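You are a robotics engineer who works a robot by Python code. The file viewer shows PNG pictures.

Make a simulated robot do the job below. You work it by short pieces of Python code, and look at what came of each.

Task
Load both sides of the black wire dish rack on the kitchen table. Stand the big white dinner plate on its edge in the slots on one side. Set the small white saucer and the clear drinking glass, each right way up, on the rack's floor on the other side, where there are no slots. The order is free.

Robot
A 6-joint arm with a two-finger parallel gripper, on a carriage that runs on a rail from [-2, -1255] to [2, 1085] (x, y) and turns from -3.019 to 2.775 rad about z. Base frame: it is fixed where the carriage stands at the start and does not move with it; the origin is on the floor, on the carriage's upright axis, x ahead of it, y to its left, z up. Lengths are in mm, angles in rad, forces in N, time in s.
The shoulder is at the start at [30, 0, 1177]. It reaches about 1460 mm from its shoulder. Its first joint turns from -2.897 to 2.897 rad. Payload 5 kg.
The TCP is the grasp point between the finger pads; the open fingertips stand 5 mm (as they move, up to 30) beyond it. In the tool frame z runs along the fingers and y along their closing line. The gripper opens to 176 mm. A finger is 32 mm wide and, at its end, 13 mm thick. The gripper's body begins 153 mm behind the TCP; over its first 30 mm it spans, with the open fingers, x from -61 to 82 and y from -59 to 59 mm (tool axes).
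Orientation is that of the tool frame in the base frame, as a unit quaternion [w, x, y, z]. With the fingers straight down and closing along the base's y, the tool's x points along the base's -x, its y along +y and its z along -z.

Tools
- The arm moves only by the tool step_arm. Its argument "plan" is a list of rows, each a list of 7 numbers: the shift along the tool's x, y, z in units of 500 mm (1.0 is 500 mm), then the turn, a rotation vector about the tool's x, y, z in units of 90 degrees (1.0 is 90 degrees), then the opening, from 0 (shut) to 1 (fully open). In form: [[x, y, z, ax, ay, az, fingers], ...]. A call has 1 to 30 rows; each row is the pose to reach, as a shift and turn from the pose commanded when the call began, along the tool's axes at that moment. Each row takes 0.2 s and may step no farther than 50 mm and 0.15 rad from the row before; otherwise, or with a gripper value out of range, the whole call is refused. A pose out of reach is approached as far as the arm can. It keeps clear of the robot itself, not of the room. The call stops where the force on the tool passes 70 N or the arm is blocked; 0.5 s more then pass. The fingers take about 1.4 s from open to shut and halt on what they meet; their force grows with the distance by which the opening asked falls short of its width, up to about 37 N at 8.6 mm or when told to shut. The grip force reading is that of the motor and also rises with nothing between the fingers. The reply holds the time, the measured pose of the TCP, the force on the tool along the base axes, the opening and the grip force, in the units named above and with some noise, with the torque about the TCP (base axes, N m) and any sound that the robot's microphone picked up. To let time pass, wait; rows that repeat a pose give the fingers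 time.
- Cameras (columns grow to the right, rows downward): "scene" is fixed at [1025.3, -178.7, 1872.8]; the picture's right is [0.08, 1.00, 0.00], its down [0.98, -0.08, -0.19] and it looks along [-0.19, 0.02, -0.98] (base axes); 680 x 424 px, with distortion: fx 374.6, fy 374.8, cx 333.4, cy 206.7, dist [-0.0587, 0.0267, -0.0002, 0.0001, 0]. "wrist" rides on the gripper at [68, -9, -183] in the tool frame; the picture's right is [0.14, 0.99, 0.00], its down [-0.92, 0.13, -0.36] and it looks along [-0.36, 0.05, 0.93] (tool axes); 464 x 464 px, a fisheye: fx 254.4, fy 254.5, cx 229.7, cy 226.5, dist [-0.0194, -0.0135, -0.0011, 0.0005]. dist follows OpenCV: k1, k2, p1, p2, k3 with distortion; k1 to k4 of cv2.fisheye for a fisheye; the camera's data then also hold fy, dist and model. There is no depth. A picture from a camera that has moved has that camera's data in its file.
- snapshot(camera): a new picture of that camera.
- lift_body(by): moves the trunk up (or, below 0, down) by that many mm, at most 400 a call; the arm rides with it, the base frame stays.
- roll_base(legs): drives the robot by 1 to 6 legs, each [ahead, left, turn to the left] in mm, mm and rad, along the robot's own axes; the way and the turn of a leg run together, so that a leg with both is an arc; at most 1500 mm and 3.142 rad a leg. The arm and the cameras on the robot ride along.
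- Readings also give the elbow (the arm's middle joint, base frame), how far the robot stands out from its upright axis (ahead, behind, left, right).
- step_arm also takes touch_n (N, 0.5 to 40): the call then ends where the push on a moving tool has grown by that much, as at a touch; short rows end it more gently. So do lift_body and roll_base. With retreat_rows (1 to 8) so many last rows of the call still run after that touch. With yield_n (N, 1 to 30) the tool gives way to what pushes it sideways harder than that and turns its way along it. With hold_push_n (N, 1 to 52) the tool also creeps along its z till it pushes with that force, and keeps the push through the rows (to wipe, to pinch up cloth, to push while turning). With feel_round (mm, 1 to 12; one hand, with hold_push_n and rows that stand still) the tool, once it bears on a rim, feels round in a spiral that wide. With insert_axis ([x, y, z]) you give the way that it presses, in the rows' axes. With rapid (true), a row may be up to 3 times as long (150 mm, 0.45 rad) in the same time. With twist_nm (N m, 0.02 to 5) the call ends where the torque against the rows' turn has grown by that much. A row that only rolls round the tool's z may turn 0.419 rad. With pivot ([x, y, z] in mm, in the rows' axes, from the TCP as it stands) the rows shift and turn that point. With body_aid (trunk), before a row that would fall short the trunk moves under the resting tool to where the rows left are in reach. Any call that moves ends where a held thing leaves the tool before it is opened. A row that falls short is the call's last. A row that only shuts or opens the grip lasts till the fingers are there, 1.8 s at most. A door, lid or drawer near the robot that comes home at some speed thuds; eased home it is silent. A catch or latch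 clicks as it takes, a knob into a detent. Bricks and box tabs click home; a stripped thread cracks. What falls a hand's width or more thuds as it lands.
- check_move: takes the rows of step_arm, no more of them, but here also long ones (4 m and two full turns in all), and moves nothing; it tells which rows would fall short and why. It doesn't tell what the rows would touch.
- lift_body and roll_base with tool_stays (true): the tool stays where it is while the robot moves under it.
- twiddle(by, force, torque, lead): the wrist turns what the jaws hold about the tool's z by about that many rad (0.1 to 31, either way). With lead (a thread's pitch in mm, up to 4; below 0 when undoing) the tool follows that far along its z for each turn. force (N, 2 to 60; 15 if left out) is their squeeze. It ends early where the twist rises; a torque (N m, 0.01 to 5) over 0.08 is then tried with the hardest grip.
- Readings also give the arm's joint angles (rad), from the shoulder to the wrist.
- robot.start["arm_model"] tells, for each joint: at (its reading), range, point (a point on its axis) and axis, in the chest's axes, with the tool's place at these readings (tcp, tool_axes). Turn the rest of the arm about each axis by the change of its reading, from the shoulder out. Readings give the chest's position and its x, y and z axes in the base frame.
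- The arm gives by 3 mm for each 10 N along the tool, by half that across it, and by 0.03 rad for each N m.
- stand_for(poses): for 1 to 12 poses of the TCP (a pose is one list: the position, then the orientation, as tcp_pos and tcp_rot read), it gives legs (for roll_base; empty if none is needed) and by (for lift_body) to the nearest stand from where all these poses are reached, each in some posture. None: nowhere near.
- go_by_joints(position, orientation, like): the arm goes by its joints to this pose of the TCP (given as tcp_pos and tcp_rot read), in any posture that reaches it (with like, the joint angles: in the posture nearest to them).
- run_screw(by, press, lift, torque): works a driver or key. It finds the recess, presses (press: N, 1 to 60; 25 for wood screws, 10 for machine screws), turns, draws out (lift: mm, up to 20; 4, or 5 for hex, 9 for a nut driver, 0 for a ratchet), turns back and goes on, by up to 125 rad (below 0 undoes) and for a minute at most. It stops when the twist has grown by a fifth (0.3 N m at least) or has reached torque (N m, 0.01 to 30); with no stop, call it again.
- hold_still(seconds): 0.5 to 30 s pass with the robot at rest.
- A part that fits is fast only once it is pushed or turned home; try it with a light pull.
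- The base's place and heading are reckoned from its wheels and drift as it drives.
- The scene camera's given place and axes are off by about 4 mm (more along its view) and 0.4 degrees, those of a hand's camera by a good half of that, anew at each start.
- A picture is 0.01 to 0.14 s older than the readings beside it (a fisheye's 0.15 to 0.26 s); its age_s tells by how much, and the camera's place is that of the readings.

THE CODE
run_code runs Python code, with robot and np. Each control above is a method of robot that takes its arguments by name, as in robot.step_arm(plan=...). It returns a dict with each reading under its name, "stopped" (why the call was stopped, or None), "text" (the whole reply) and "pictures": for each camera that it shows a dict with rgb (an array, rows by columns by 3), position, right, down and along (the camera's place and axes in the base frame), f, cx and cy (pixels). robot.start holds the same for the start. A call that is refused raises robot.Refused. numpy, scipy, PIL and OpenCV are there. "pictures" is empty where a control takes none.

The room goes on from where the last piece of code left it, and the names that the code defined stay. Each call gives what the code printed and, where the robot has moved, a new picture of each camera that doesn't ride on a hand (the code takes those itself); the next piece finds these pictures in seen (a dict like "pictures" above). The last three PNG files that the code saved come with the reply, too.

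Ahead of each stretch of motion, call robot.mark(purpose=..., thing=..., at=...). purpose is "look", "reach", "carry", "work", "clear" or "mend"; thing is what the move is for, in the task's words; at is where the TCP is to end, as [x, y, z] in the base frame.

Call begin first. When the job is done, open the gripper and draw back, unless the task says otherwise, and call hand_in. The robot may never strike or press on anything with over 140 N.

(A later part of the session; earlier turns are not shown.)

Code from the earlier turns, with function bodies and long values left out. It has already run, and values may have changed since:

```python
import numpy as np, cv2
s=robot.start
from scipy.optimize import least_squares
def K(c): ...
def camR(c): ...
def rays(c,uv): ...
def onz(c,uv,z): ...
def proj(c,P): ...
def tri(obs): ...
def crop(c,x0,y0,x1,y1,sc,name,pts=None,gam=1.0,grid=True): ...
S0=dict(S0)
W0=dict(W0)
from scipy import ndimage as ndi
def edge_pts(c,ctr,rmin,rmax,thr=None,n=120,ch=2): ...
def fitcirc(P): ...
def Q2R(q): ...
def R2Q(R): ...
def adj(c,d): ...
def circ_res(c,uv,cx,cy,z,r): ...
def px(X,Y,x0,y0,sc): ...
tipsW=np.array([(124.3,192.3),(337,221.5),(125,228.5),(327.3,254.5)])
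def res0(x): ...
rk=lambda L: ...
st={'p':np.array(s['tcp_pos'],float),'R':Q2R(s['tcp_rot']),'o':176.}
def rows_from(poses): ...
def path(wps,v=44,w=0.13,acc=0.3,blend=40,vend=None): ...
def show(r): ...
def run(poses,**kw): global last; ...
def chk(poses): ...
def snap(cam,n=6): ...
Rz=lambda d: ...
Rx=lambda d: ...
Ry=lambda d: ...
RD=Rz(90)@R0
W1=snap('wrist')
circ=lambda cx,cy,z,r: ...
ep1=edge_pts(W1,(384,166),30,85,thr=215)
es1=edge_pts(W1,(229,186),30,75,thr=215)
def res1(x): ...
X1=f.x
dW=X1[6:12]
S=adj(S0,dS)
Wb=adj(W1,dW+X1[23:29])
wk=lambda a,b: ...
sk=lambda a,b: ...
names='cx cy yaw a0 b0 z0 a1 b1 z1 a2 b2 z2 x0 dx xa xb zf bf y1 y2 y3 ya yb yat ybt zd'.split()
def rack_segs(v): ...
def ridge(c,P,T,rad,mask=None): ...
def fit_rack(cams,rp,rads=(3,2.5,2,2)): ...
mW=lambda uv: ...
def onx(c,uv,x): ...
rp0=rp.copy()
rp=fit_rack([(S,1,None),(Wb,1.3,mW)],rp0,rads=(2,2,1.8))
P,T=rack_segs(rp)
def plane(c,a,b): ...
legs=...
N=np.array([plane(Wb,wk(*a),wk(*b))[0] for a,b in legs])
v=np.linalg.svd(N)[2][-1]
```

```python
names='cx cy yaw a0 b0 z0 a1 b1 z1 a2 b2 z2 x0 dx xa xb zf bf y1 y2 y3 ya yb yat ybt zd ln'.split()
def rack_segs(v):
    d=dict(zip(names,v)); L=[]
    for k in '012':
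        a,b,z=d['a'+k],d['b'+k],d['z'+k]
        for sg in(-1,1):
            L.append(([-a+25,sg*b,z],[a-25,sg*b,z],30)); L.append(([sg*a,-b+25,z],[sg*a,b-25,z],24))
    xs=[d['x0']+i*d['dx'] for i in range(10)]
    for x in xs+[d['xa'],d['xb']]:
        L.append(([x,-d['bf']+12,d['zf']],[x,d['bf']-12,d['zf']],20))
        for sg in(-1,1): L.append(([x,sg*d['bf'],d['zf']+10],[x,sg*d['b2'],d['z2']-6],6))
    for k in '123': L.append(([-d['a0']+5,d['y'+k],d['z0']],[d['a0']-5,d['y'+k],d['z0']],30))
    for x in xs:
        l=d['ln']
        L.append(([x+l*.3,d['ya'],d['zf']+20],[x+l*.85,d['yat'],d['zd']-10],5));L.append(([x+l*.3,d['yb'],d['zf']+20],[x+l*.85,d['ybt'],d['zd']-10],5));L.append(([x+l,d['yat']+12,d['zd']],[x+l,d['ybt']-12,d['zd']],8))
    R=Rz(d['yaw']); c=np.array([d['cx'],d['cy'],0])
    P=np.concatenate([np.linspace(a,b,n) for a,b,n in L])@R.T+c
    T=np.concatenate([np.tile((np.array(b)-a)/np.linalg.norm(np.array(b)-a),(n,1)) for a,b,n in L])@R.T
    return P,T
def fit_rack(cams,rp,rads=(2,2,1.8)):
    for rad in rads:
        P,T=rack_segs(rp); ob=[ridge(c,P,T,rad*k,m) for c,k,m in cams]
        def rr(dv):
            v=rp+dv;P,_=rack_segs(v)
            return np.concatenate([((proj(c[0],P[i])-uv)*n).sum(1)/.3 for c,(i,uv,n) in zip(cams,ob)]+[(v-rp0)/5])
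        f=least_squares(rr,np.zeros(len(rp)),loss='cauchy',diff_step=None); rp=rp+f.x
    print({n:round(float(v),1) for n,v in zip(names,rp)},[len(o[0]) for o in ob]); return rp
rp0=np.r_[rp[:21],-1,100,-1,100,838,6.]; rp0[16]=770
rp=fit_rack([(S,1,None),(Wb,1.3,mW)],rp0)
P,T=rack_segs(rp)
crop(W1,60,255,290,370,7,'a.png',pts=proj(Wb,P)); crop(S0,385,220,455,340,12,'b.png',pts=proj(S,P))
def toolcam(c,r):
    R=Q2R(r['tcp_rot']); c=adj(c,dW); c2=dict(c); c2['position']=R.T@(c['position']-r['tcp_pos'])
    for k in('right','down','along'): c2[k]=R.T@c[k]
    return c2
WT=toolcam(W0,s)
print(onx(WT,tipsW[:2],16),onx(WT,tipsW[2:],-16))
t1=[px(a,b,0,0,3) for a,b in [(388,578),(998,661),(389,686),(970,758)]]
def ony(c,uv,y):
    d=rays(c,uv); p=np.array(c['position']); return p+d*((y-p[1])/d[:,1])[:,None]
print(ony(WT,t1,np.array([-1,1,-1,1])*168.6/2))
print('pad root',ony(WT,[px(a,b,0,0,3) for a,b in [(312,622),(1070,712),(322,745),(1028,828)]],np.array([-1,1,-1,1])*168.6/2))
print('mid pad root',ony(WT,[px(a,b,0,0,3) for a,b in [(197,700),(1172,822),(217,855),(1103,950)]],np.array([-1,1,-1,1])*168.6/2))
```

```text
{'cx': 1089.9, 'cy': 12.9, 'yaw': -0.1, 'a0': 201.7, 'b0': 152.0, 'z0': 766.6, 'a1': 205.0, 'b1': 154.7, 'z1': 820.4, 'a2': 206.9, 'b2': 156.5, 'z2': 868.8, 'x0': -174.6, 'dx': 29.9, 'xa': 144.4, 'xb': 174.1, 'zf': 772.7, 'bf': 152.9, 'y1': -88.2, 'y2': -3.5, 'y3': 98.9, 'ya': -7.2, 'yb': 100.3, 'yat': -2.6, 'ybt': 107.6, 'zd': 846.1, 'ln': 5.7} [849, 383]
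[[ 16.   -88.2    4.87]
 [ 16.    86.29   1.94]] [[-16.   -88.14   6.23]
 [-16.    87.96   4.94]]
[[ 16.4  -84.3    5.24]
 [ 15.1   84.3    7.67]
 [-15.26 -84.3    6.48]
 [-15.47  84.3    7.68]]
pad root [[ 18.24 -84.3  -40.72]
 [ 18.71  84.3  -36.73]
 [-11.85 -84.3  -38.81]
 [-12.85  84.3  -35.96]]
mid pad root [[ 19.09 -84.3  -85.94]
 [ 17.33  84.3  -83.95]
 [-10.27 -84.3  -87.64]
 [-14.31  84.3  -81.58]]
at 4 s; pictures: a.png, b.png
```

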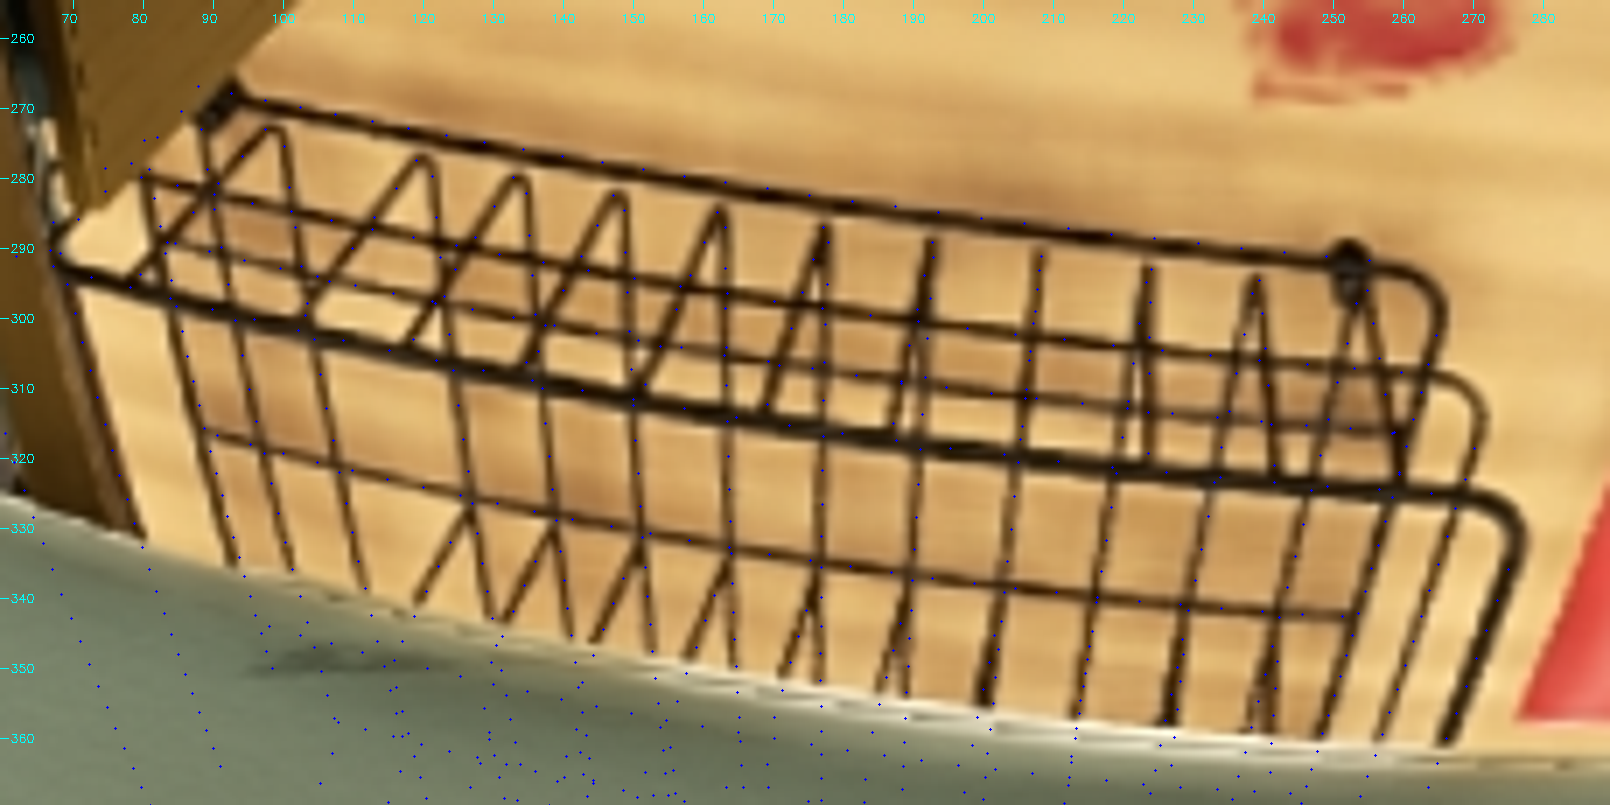

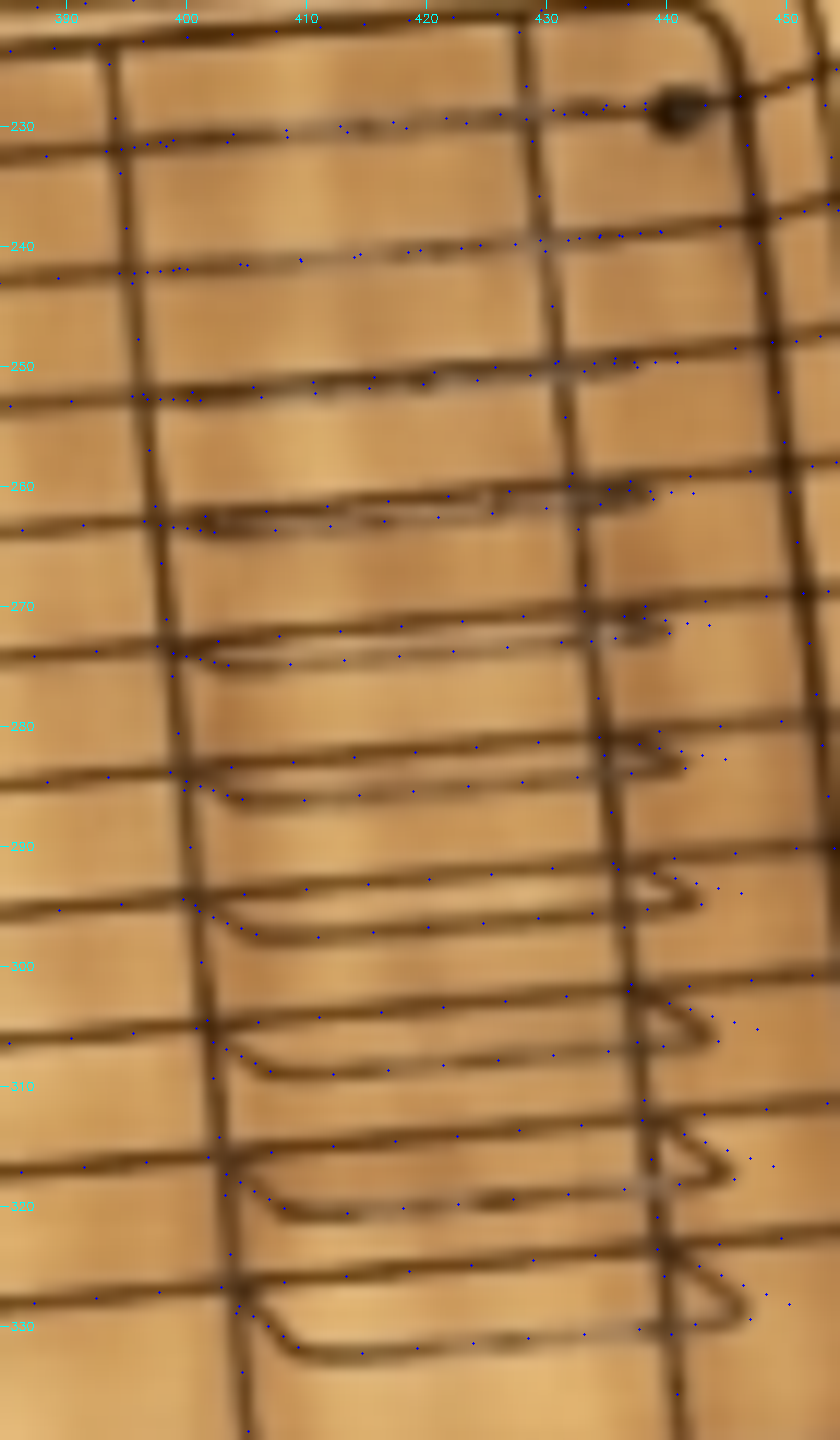

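```python
robot.mark(purpose='reach',thing='small white saucer',at=[994.5,-354.5,859])
r2=run(path([([994.5,-354.3,859],RD,163)],v=30))
W2=snap('wrist')
c=adj(W2,dW); ctr=proj(c,[994,-354.8,858.3])[0]
crop(W2,0,60,464,400,3,'a.png',pts=proj(c,circ(993.9,-354.85,858.3,74.84)))
```

```text
{'stopped': None, 'time_s': 5.5, 'tcp_pos': [992.4, -355.6, 858.7], 'tcp_rot': [0.001, -0.707, 0.707, 0.001], 'contact_force': [0.3, 0.2, 0.5], 'moment': [-0.01, -0.02, -0.02], 'opening': 162.0, 'grip_force': 0.0, 'joint angles': [0.354, 1.134, 0.0, 1.019, 0.002, 0.99, -1.925]}
  > joints allow a turn about the tool's z of: [4.887, -1.047]
at 6 s; pictures: scene, a.png
```

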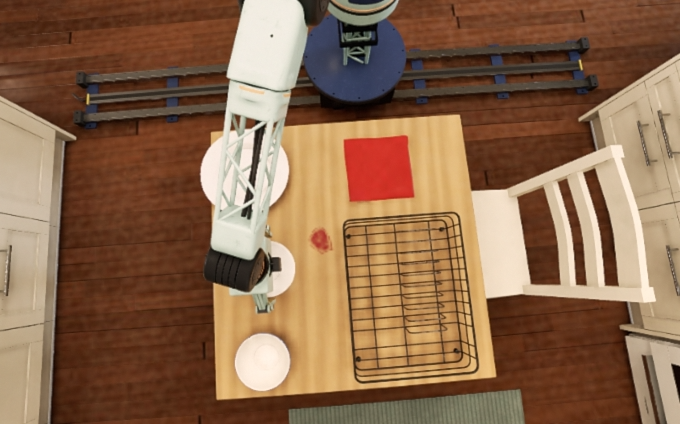

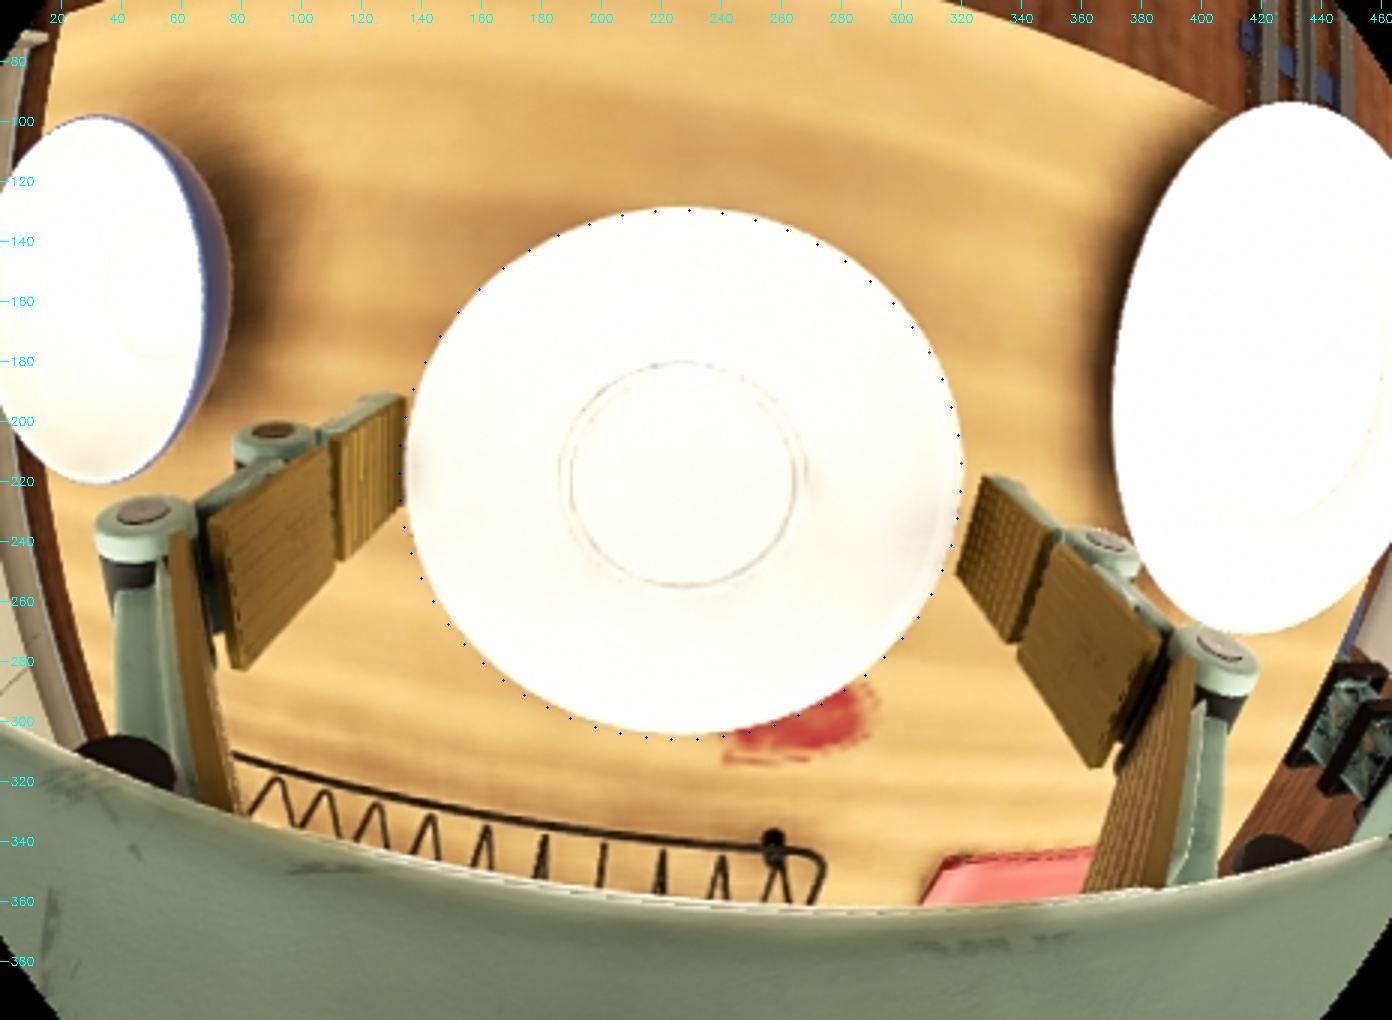

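```python
es2=edge_pts(W2,(228,217),70,110,thr=215)
for z in(-2,0,2,4): print(z,np.array(fitcirc(onz(WT,es2,z))))
r3=run([(st['p'],st['R'],152),(st['p'],st['R'],138)])
W3=snap('wrist')
crop(W3,60,100,400,340,4,'a.png')
```

```text
-2 [-0.1  -2.77 73.76  0.21]
0 [-0.88 -2.68 74.58  0.22]
2 [-1.66 -2.59 75.4   0.22]
4 [-2.44 -2.49 76.22  0.22]
{'stopped': None, 'time_s': 6.7, 'tcp_pos': [992.7, -355.6, 858.8], 'tcp_rot': [0.0, -0.707, 0.707, 0.001], 'contact_force': [1.0, 0.6, 0.3], 'moment': [0.01, 0.06, 0.0], 'opening': 148.4, 'grip_force': 36.0, 'joint angles': [0.354, 1.134, 0.0, 1.016, 0.0, 0.993, -1.925]}
  > mean force: [0.32, -0.01, 0.31]
  > joints allow a turn about the tool's z of: [4.887, -1.047]
at 7 s; pictures: scene, a.png
```

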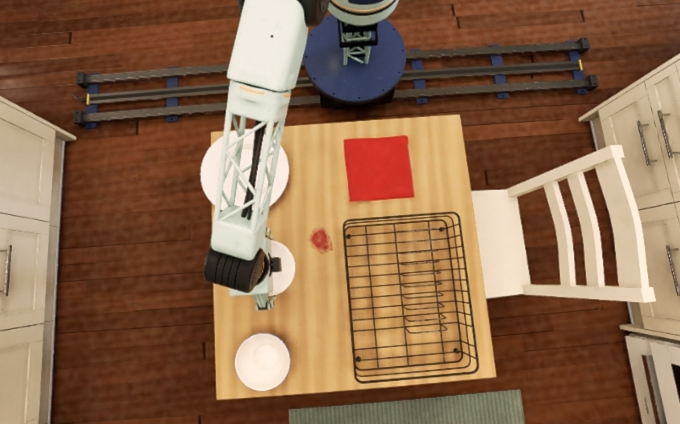

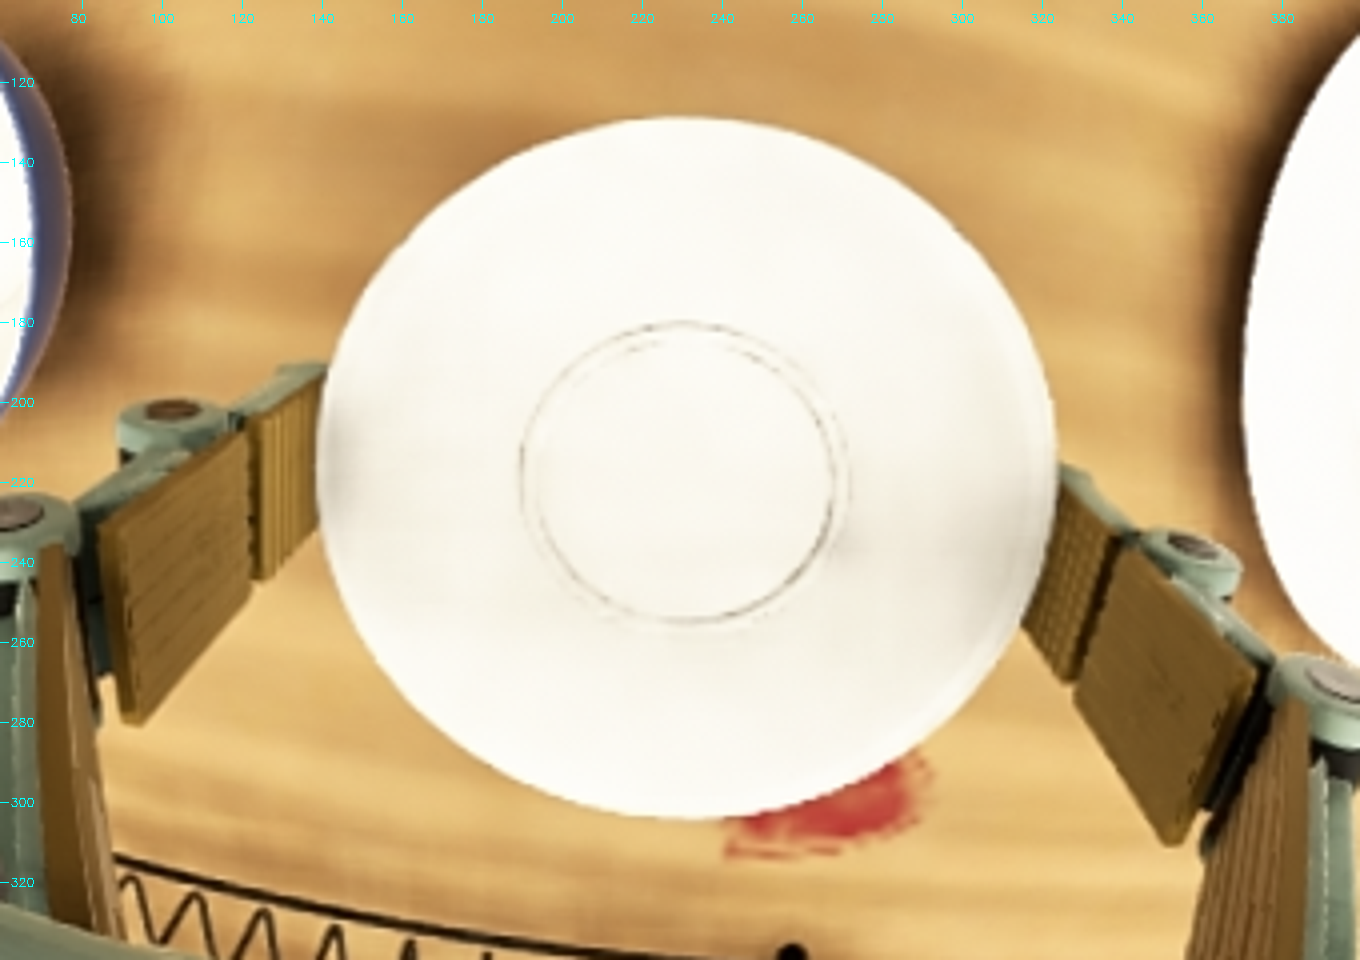

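```python
for xx in (14,17,20):
    print(xx,onx(WT,[px(a,b,0,60,3) for a,b in [(95,522),(144,512),(193,507),(233,438),(272,431),(1260,662),(1220,648),(1139,555),(1102,541)]],xx))
es3=edge_pts(W3,(230,217),70,110,thr=200)
for z in(0,1,2): print(z,np.array(fitcirc(onz(WT,es3,z))))
```

```text
14 [[  14.   -111.81  -84.61]
 [  14.   -104.48  -77.12]
 [  14.    -95.88  -71.56]
 [  14.   -110.65  -33.01]
 [  14.   -103.87  -24.99]
 [  14.    112.24  -84.45]
 [  14.    103.43  -79.23]
 [  14.    109.83  -33.22]
 [  14.    101.41  -26.78]]
17 [[  17.   -106.43  -89.82]
 [  17.    -99.49  -82.73]
 [  17.    -91.35  -77.47]
 [  17.   -105.33  -40.98]
 [  17.    -98.92  -33.38]
 [  17.    105.66  -89.67]
 [  17.     97.32  -84.73]
 [  17.    103.37  -41.18]
 [  17.     95.41  -35.08]]
20 [[  20.   -101.05  -95.04]
 [  20.    -94.5   -88.34]
 [  20.    -86.82  -83.38]
 [  20.   -100.01  -48.94]
 [  20.    -93.96  -41.78]
 [  20.     99.08  -94.89]
 [  20.     91.21  -90.23]
 [  20.     96.92  -49.13]
 [  20.     89.41  -43.38]]
0 [-0.47 -0.11 73.48  3.  ]
1 [-0.86 -0.05 73.88  3.02]
2 [-1.24  0.01 74.29  3.03]
at 7 s; pictures: none, as the robot has not moved
```

```python
robot.mark(purpose='carry',thing='small white saucer',at=[1171,-65,795])
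ps=path([([994.5,-354.3,925],None,None),([1174,-64.5,935],None,None),([1174,-64.5,900],None,None)],v=38,blend=30,acc=.25)
chk(ps)
r4=run(ps)
W4=snap('wrist'); S4=snap('scene')
crop(W4,0,0,464,400,3,'a.png',pts=proj(adj(W4,dW),rack_segs(rp)[0]))
crop(S4,235,235,305,305,14,'b.png')
```

```text
would fall short: row 12, 13, 14, 15 (row 12: the arm is stretched; short by 31.0 mm and 0.0 rad; no clear posture reaches the last pose from here; it does with the tool turned by [0.0, -0.524, 0.0] rad about the base axes; with body_aid the robot looks for a place from which the rows are in reach)
{'stopped': None, 'time_s': 9.9, 'tcp_pos': [1145.7, -114.1, 933.3], 'tcp_rot': [0.003, -0.707, 0.707, -0.001], 'contact_force': [0.4, -0.5, -2.0], 'moment': [0.02, -0.04, 0.0], 'opening': 148.4, 'grip_force': 35.1, 'joint angles': [0.101, 1.415, 0.0, 0.182, 0.002, 1.541, -1.674]}
  > out of reach, approached as far as the arm can: row 12 (row 12: the arm is stretched; short by 35.0 mm and 0.0 rad)
  > joints allow a turn about the tool's z of: [4.538, -1.222]
at 10 s; pictures: scene, a.png, b.png
```

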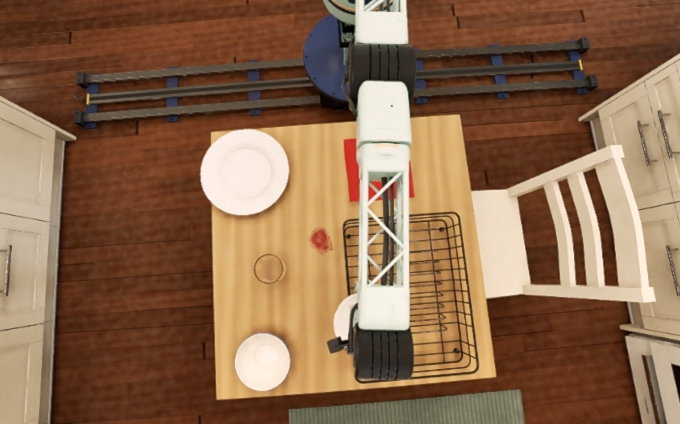

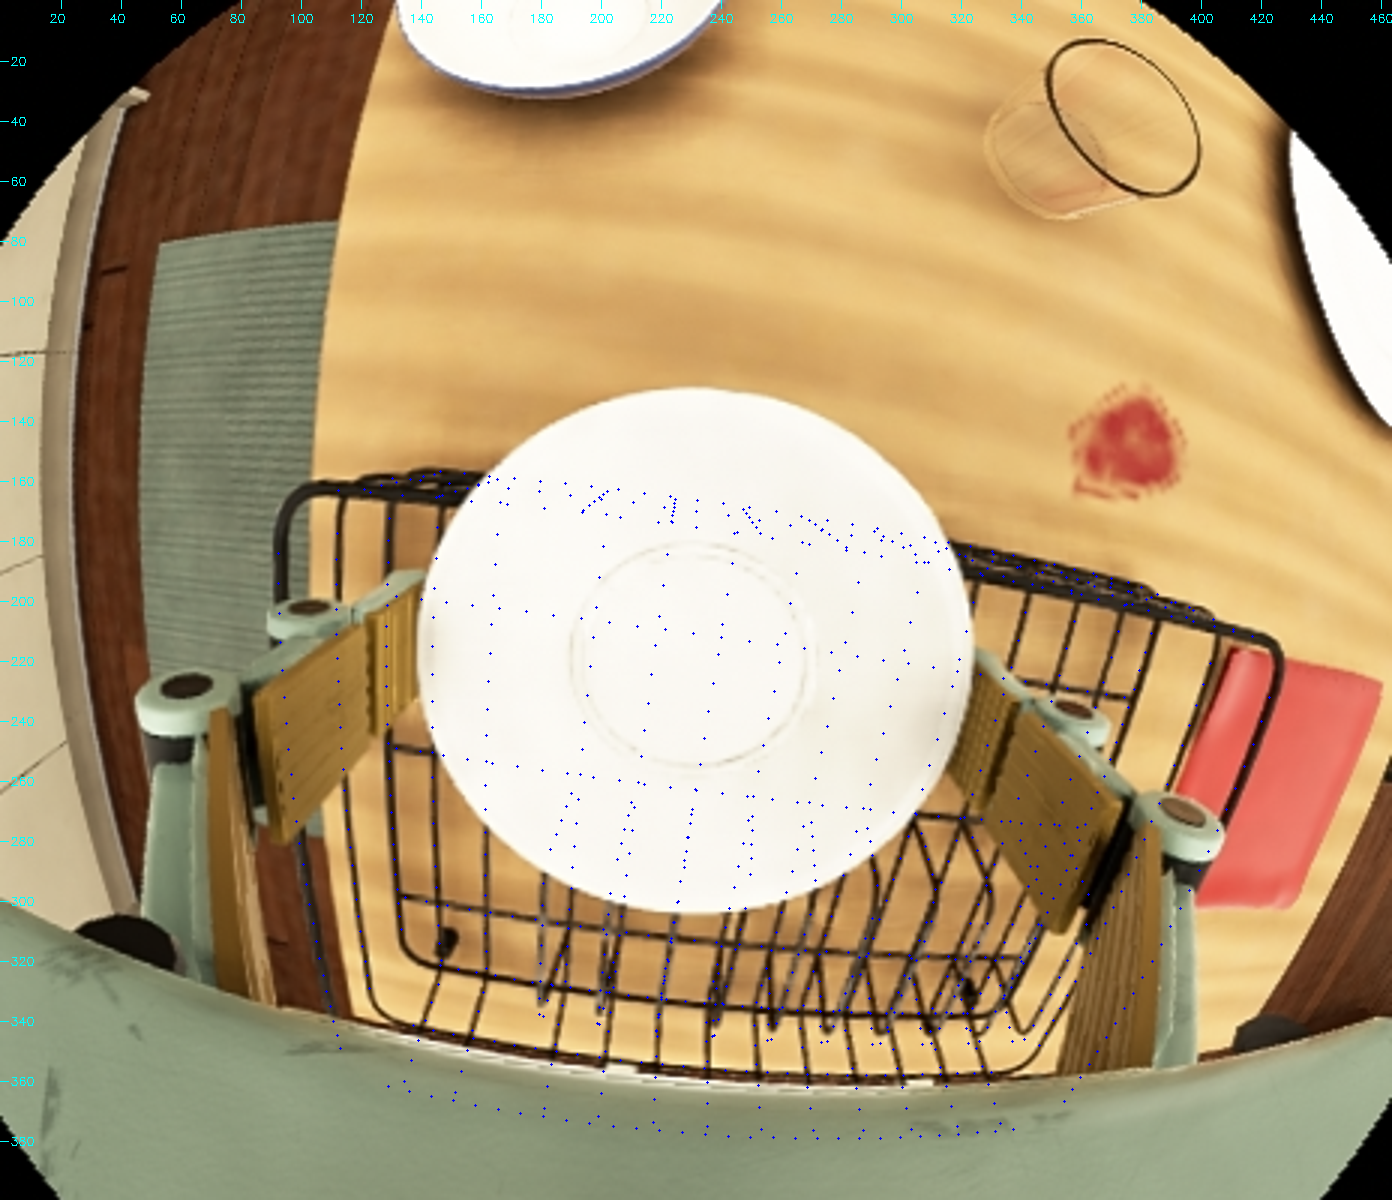

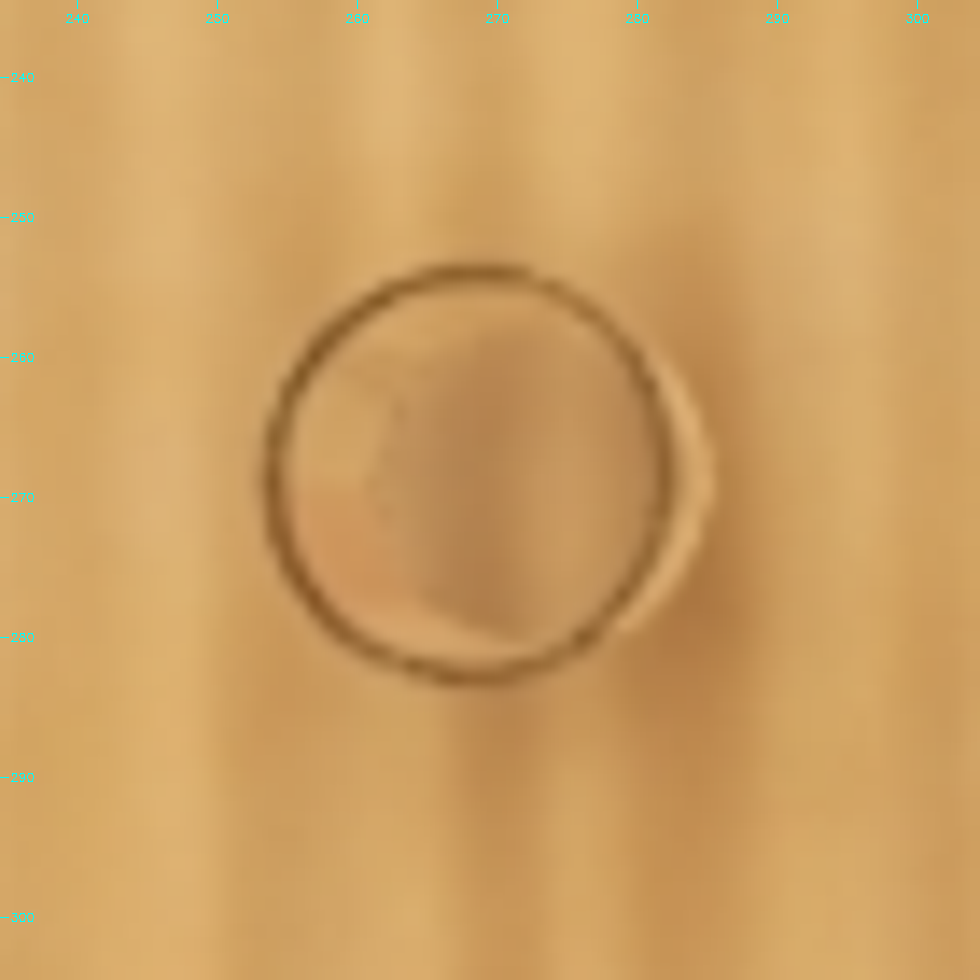

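```python
def chk(poses):
    if len(poses)>30: poses=[poses[int(round(i))] for i in np.linspace(0,len(poses)-1,30)]
    t=robot.check_move(plan=rows_from(poses))['text']; print(t); return t.startswith('every row')
for d in (0,2,5,20): print(d,robot.check_move(plan=[[0,-d/500,0,0,0,0,138/176]])['text'][:130])
print(r4['text'])
def polymask(polys,circles=()):
    m=np.ones((464,464),np.uint8)
    for p in polys: cv2.fillPoly(m,[np.array(p,np.int32)],0)
    for c in circles: cv2.ellipse(m,c[0],c[1],0,0,360,0,-1)
    yy,xx=np.mgrid[:464,:464]; m[np.hypot(xx-230,yy-227)>270]=0
    def f(uv):
        u=np.round(uv).astype(int); ok=(u>=4).all(1)&(u<460).all(1); u=np.clip(u,0,463); return ok&(m[u[:,1],u[:,0]]>0)
    return f
body=[(0,295),(100,328),(200,350),(300,357),(380,351),(464,334),(464,464),(0,464)]
mS=polymask([body,[(145,186),(85,195),(40,225),(20,330),(100,335),(100,285),(145,240)],[(320,210),(372,232),(412,268),(400,360),(348,360),(345,310),(310,260)]],[((231,216),(98,93))])
views=[(W1,mW,1.3),(W4,mS,2.)]
circs=[(0,ep1,0),(0,es1,1)]
def bundle(views,x,rads=(2.2,2,1.8),extra=None):
    nr=len(names); nv=len(views)
    x=np.r_[x,np.zeros(23+nr+6*nv-len(x))]
    def cams(x): return [adj(S0,x[:6])]+[adj(v[0],x[6:12]+x[23+nr+6*i:29+nr+6*i]) for i,v in enumerate(views)]
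    for rad in rads:
        P,T=rack_segs(x[23:23+nr]); cs=cams(x)
        ob=[ridge(cs[0],P,T,rad)]+[ridge(c,P,T,rad*v[2],v[1]) for c,v in zip(cs[1:],views)]
        def rr(dx):
            y=x+dx; P,_=rack_segs(y[23:23+nr]); cs=cams(y)
            r=[res1(np.r_[y[:23],y[23+nr:29+nr]]),(y[23:23+nr]-rp0)/5]
            r+=[((proj(c,P[i])-uv)*n).sum(1)/.6 for c,(i,uv,n) in zip(cs,ob)]
            o=y[29+nr:].reshape(-1,6); r+=[(o[:,:3]/.5).ravel(),(o[:,3:]/.12).ravel()]
            if extra: r+=extra(y,cs)
            return np.concatenate(r)
        f=least_squares(rr,np.zeros(len(x)),loss='soft_l1',max_nfev=12); x=x+f.x
    print(x[:23]); print({n:round(float(v),1) for n,v in zip(names,x[23:])},[len(o[0]) for o in ob]); print(x[23+nr:].reshape(-1,6))
    return x,cams(x)
rp0=rp.copy(); rp0[-6:]=[-2,99,-2,99,840,6]; rp0[16]=770
XB,cs=bundle(views,np.r_[X1[:23],rp0,X1[23:29]])
rp=XB[23:23+len(names)]
crop(W4,100,240,370,370,6,'a.png',pts=proj(cs[2],rack_segs(rp)[0]))
```

```text
0 every row is in reach
2 every row is in reach
5 would fall short: row 1 (row 1: the arm is stretched; short by 5.0 mm and 0.0 rad; the last pose is in reach with the trunk moved 
20 would fall short: row 1 (row 1: the arm is stretched; short by 19.0 mm and 0.0 rad; no clear posture reaches the last pose from he
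time_s: 9.9
tcp_pos: [1145.7, -114.1, 933.3]
tcp_rot: [0.003, -0.707, 0.707, -0.001]
contact_force: [0.4, -0.5, -2.0]
moment: [0.02, -0.04, 0.0]
opening: 148.4
grip_force: 35.1
joint angles: [0.101, 1.415, 0.0, 0.182, 0.002, 1.541, -1.674]
elbow: [673.0, -67.9, 1234.1]
out of reach, approached as far as the arm can: row 12 (row 12: the arm is stretched; short by 35.0 mm and 0.0 rad)
joints allow a turn about the tool's z of: [4.538, -1.222]
trunk travel left (down, up): [-144.0, 206.0]
robot x, y, heading: [0.6, 0.4, 0.003]
stands out: [1251.0, 247.0, 1315.0, 1485.0]
chest position: [0.1, 1.3, 1177.2]
chest axes: [[1.0, 0.0, -0.0001], [0.0, 1.0, 0.0], [0.0001, 0.0, 1.0]]
[  -1.65    1.07    9.67   -0.45   -0.02   -0.32    0.57   -3.28    0.02    0.03    0.2     0.04  746.    258.99  230.65  695.69 -425.01  775.35  134.61
  993.27 -354.85  858.65   74.69]
{'cx': 1089.2, 'cy': 12.1, 'yaw': -0.2, 'a0': 201.2, 'b0': 151.3, 'z0': 768.9, 'a1': 204.8, 'b1': 154.4, 'z1': 821.0, 'a2': 206.4, 'b2': 156.1, 'z2': 869.0, 'x0': -174.7, 'dx': 30.0, 'xa': 144.8, 'xb': 174.7, 'zf': 769.9, 'bf': 151.9, 'y1': -88.8, 'y2': -4.3, 'y3': 97.6, 'ya': -2.6, 'yb': 99.9, 'yat': -2.7, 'ybt': 98.8, 'zd': 842.3, 'ln': 6.1} [841, 384, 303]
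[[-0.1  -0.24  0.23 -0.09  0.09 -0.  ]
 [-0.02  0.29 -0.21  0.09 -0.04 -0.01]]
at 10 s; pictures: scene, a.png
```

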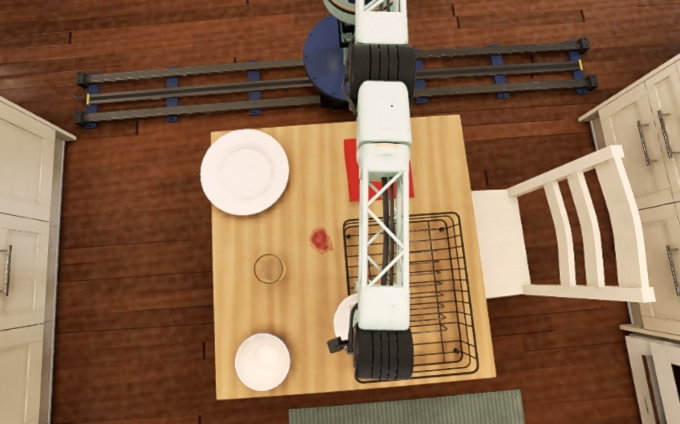

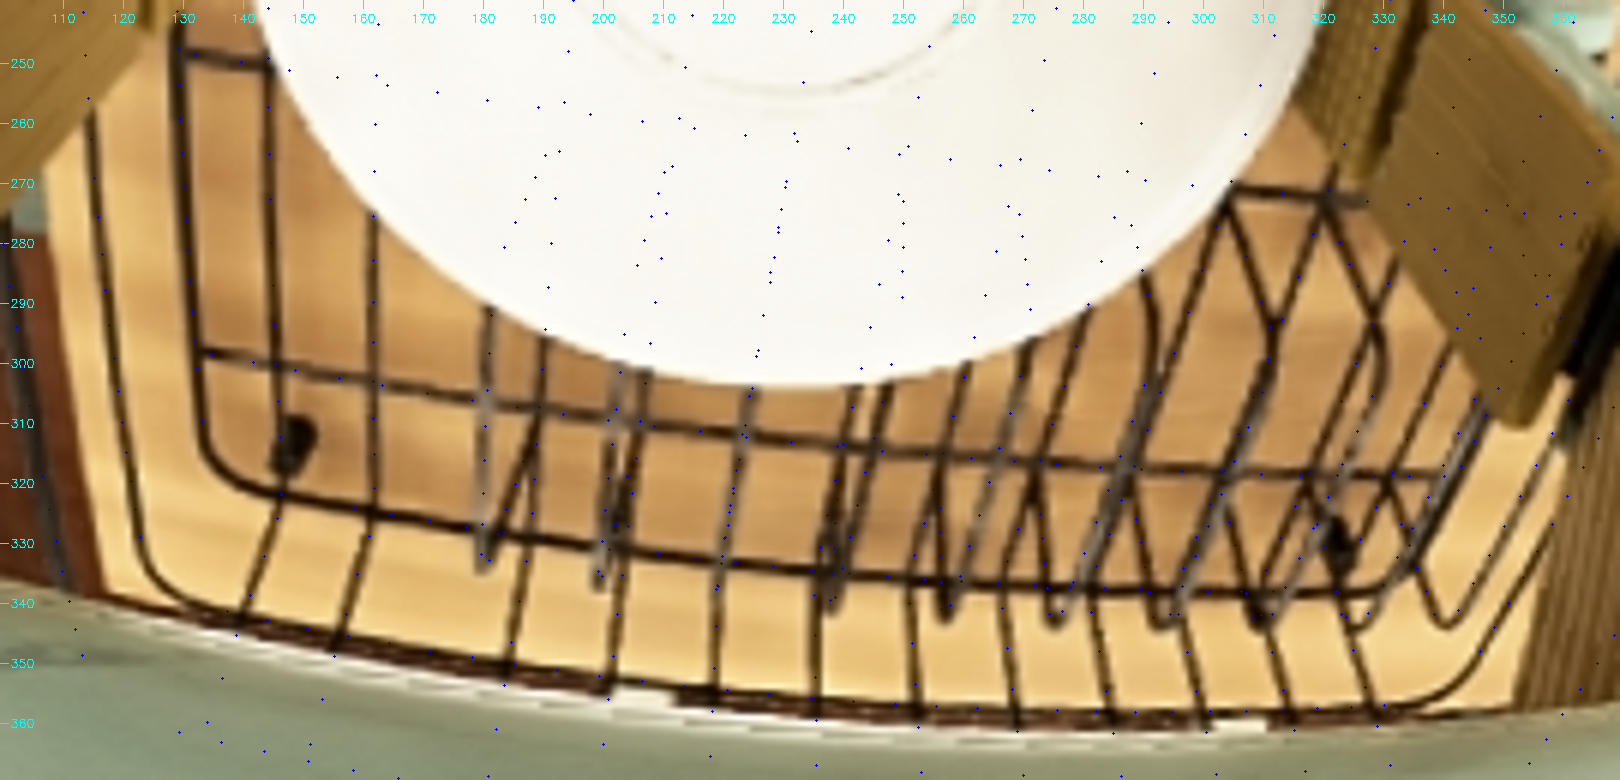

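```python
dS=XB[:6];dW=XB[6:12];S=adj(S0,dS);WT=toolcam(W0,s)
st.update(p=np.array(r4['tcp_pos'],float),R=RD)
robot.mark(purpose='carry',thing='small white saucer',at=[1140,-65.5,794])
ps=path([([1141,-65,920],None,None),([1141,-65,878],None,None)],v=25,blend=18)
if chk(ps+[(np.array([1141,-65,790.]),RD,138)]):
    r5=run(ps)
    W5=snap('wrist')
    crop(W5,0,60,464,400,3,'a.png',pts=proj(adj(W5,dW),rack_segs(rp)[0]))
```

```text
every row is in reach
{'stopped': None, 'time_s': 11.7, 'tcp_pos': [1139.4, -63.5, 877.1], 'tcp_rot': [0.0, -0.707, 0.707, 0.001], 'contact_force': [-0.2, -0.2, -2.4], 'moment': [0.01, -0.04, -0.01], 'opening': 148.4, 'grip_force': 35.5, 'joint angles': [0.058, 1.349, 0.0, 0.459, 0.002, 1.333, -1.628]}
  > joints allow a turn about the tool's z of: [4.538, -1.396]
at 12 s; pictures: scene, a.png
```

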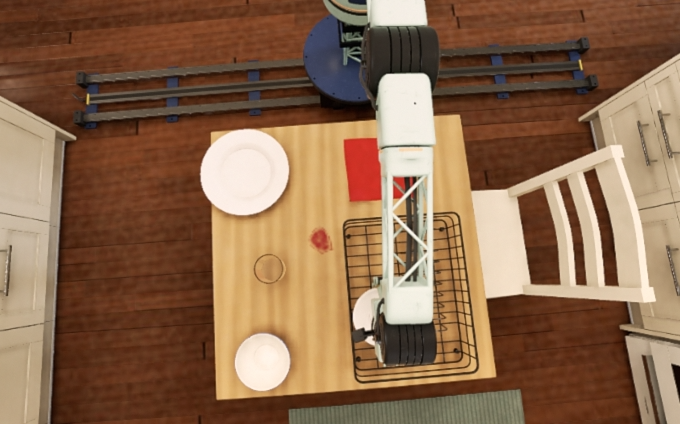

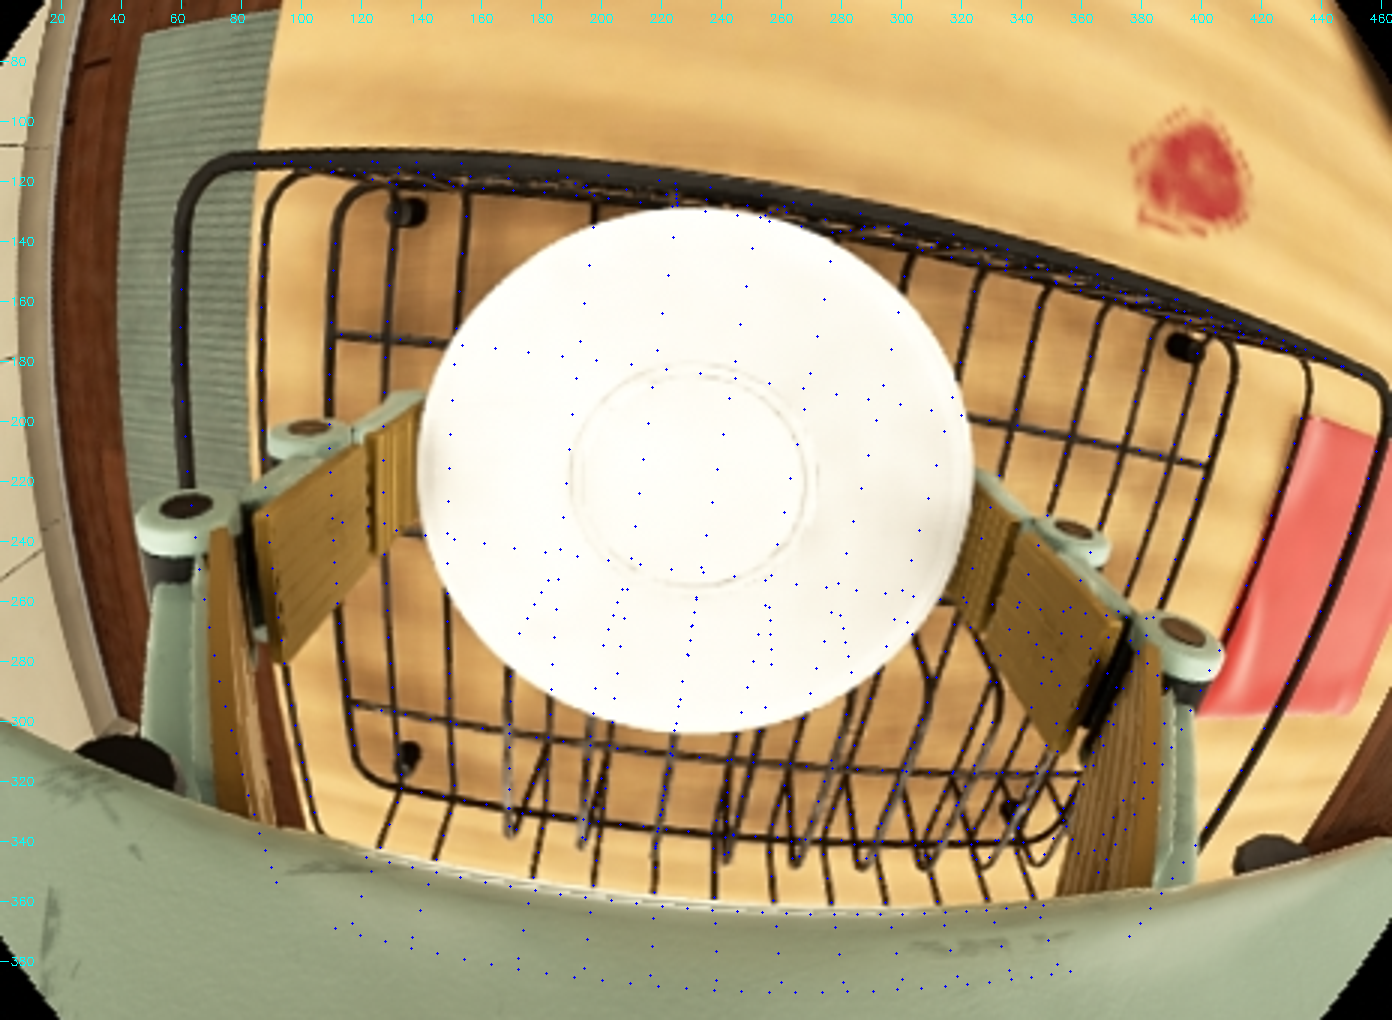

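```python
mS5=lambda uv:mS(uv)&~((uv[:,0]>100)&(uv[:,1]<118+np.maximum(uv[:,0]-100,0)**1.5*0.0115))
views=[(W1,mW,1.3),(W4,mS,2.),(W5,mS5,2.3)]
XB,cs=bundle(views,XB,rads=(2.2,2))
rp=XB[23:23+len(names)];dS=XB[:6];dW=XB[6:12];S=adj(S0,dS);WT=toolcam(W0,s)
es5=edge_pts(W5,(230,217),80,110,thr=200)
for z in(876,877,878): print(z,np.array(fitcirc(onz(cs[3],es5,z))))
def fit3(c,uv,r,p0):
    def rr(x):
        n=np.array([x[3],x[4],1.]); d=rays(c,uv); P=c['position']+d*(((x[:3]-c['position'])@n)/(d@n))[:,None]
        return np.linalg.norm(P-x[:3],axis=1)-r
    f=least_squares(rr,np.r_[p0,0,0],loss='soft_l1',f_scale=.3); return f.x[:3],np.degrees(f.x[3:]),f.fun.std()
print(fit3(cs[3],es5,74.7,[1139,-63,877]))
crop(W5,150,100,330,170,9,'a.png',pts=proj(cs[3],rack_segs(rp)[0]),gam=.6)
for u in (180,240,300):
    col=W5['rgb'][100:150,u,0].astype(float); i=np.argmax(col<130); v=100+i-1+(col[i-1]-130)/(col[i-1]-col[i]); print(onz(cs[3],[(u,v)],869))
row=W5['rgb'][170,50:72,0]; print(row, onz(cs[3],[(56.5,170),(62.5,170)],869))
```

```text
[  -1.67    1.37   10.29   -0.44   -0.04   -0.28    0.88   -2.98    0.02    0.11    0.14    0.05  745.6   258.54  230.64  695.43 -425.11  775.15  134.62
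  993.09 -355.01  858.32   74.76]
{'cx': 1089.1, 'cy': 11.5, 'yaw': -0.2, 'a0': 201.1, 'b0': 151.2, 'z0': 769.1, 'a1': 204.7, 'b1': 154.2, 'z1': 821.3, 'a2': 206.1, 'b2': 156.1, 'z2': 869.4, 'x0': -174.5, 'dx': 30.0, 'xa': 145.0, 'xb': 174.9, 'zf': 769.7, 'bf': 151.2, 'y1': -88.3, 'y2': -4.3, 'y3': 97.1, 'ya': -2.5, 'yb': 99.2, 'yat': -2.5, 'ybt': 98.6, 'zd': 843.3, 'ln': 6.1} [833, 381, 310, 287]
[[-0.14 -0.56  0.15 -0.16  0.13  0.02]
 [-0.03 -0.09 -0.41  0.08 -0.02  0.04]
 [ 0.11  0.68  0.26  0.17 -0.05 -0.15]]
876 [1137.86  -64.68   74.28    1.45]
877 [1137.92  -65.07   73.87    1.44]
878 [1137.98  -65.45   73.47    1.44]
(array([1137.94,  -64.45,  875.53]), array([0.79, 0.05]), np.float64(1.4653326434327492))
[[1187.47 -147.62  869.  ]]
[[1142.99 -147.8   869.  ]]
[[1097.31 -147.64  869.  ]]
[124 126 129 130 129 134 126  56  45  43  33  26  63 135 137 134 140 140 135 134 135 136] [[1299.8   -94.85  869.  ]
 [1292.28  -95.13  869.  ]]
at 12 s; pictures: a.png
```

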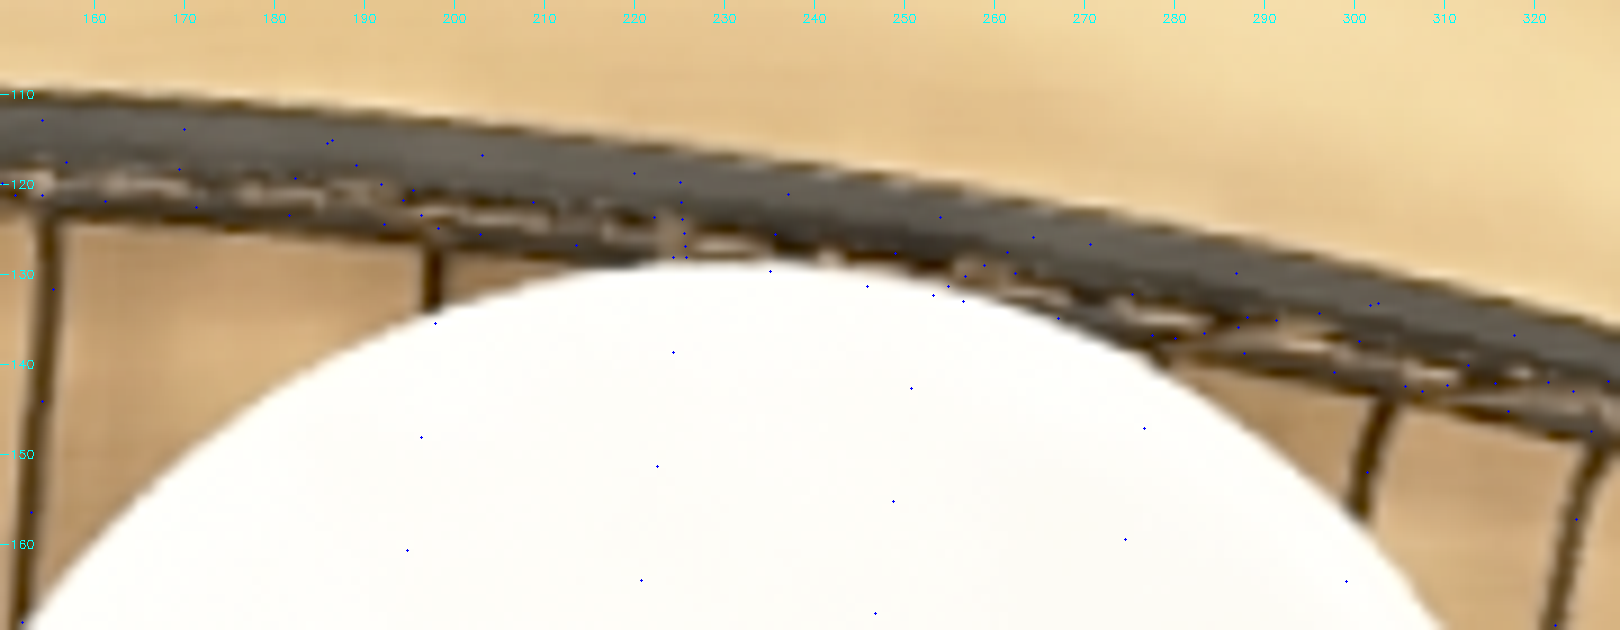

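```python
ps=path([([1145,-66.6,848],None,None)],v=10,acc=.5)
if chk(ps+[(np.array([1144,-66.6,788.]),RD,138)]):
    r6=run(ps,touch_n=4)
    W6=snap('wrist')
    def loc(c,mask,k=2.3):
        x=np.zeros(6); P,T=rack_segs(rp)
        for rad in (2.4,2):
            i,uv,n=ridge(adj(c,dW+x),P,T,rad*k,mask)
            x=least_squares(lambda x:np.r_[((proj(adj(c,dW+x),P[i])-uv)*n).sum(1)/.6,x[:3]/2,x[3:]/.2],np.zeros(6),loss='soft_l1').x
        print('view offset',x,len(i)); return adj(c,dW+x)
    c=loc(W6,mS5); e=edge_pts(W6,(230,217),80,110,thr=200); print(fit3(c,e,74.7,[1139,-63,847]))
    crop(W6,60,80,400,370,4,'a.png',pts=proj(c,rack_segs(rp)[0]))
```

```text
every row is in reach
{'stopped': None, 'time_s': 13.5, 'tcp_pos': [1144.1, -65.0, 846.8], 'tcp_rot': [0.0, -0.707, 0.707, 0.0], 'contact_force': [-0.5, 1.1, -2.7], 'moment': [0.04, -0.02, -0.03], 'opening': 148.4, 'grip_force': 36.1, 'joint angles': [0.059, 1.401, 0.0, 0.401, 0.0, 1.34, -1.63]}
  > joints allow a turn about the tool's z of: [4.538, -1.222]
view offset [-0.54  1.04 -1.37  0.1  -0.2  -0.15] 261
(array([1142.71,  -66.62,  846.19]), array([0.78, 0.27]), np.float64(1.6755578985821378))
at 13 s; pictures: scene, a.png
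```

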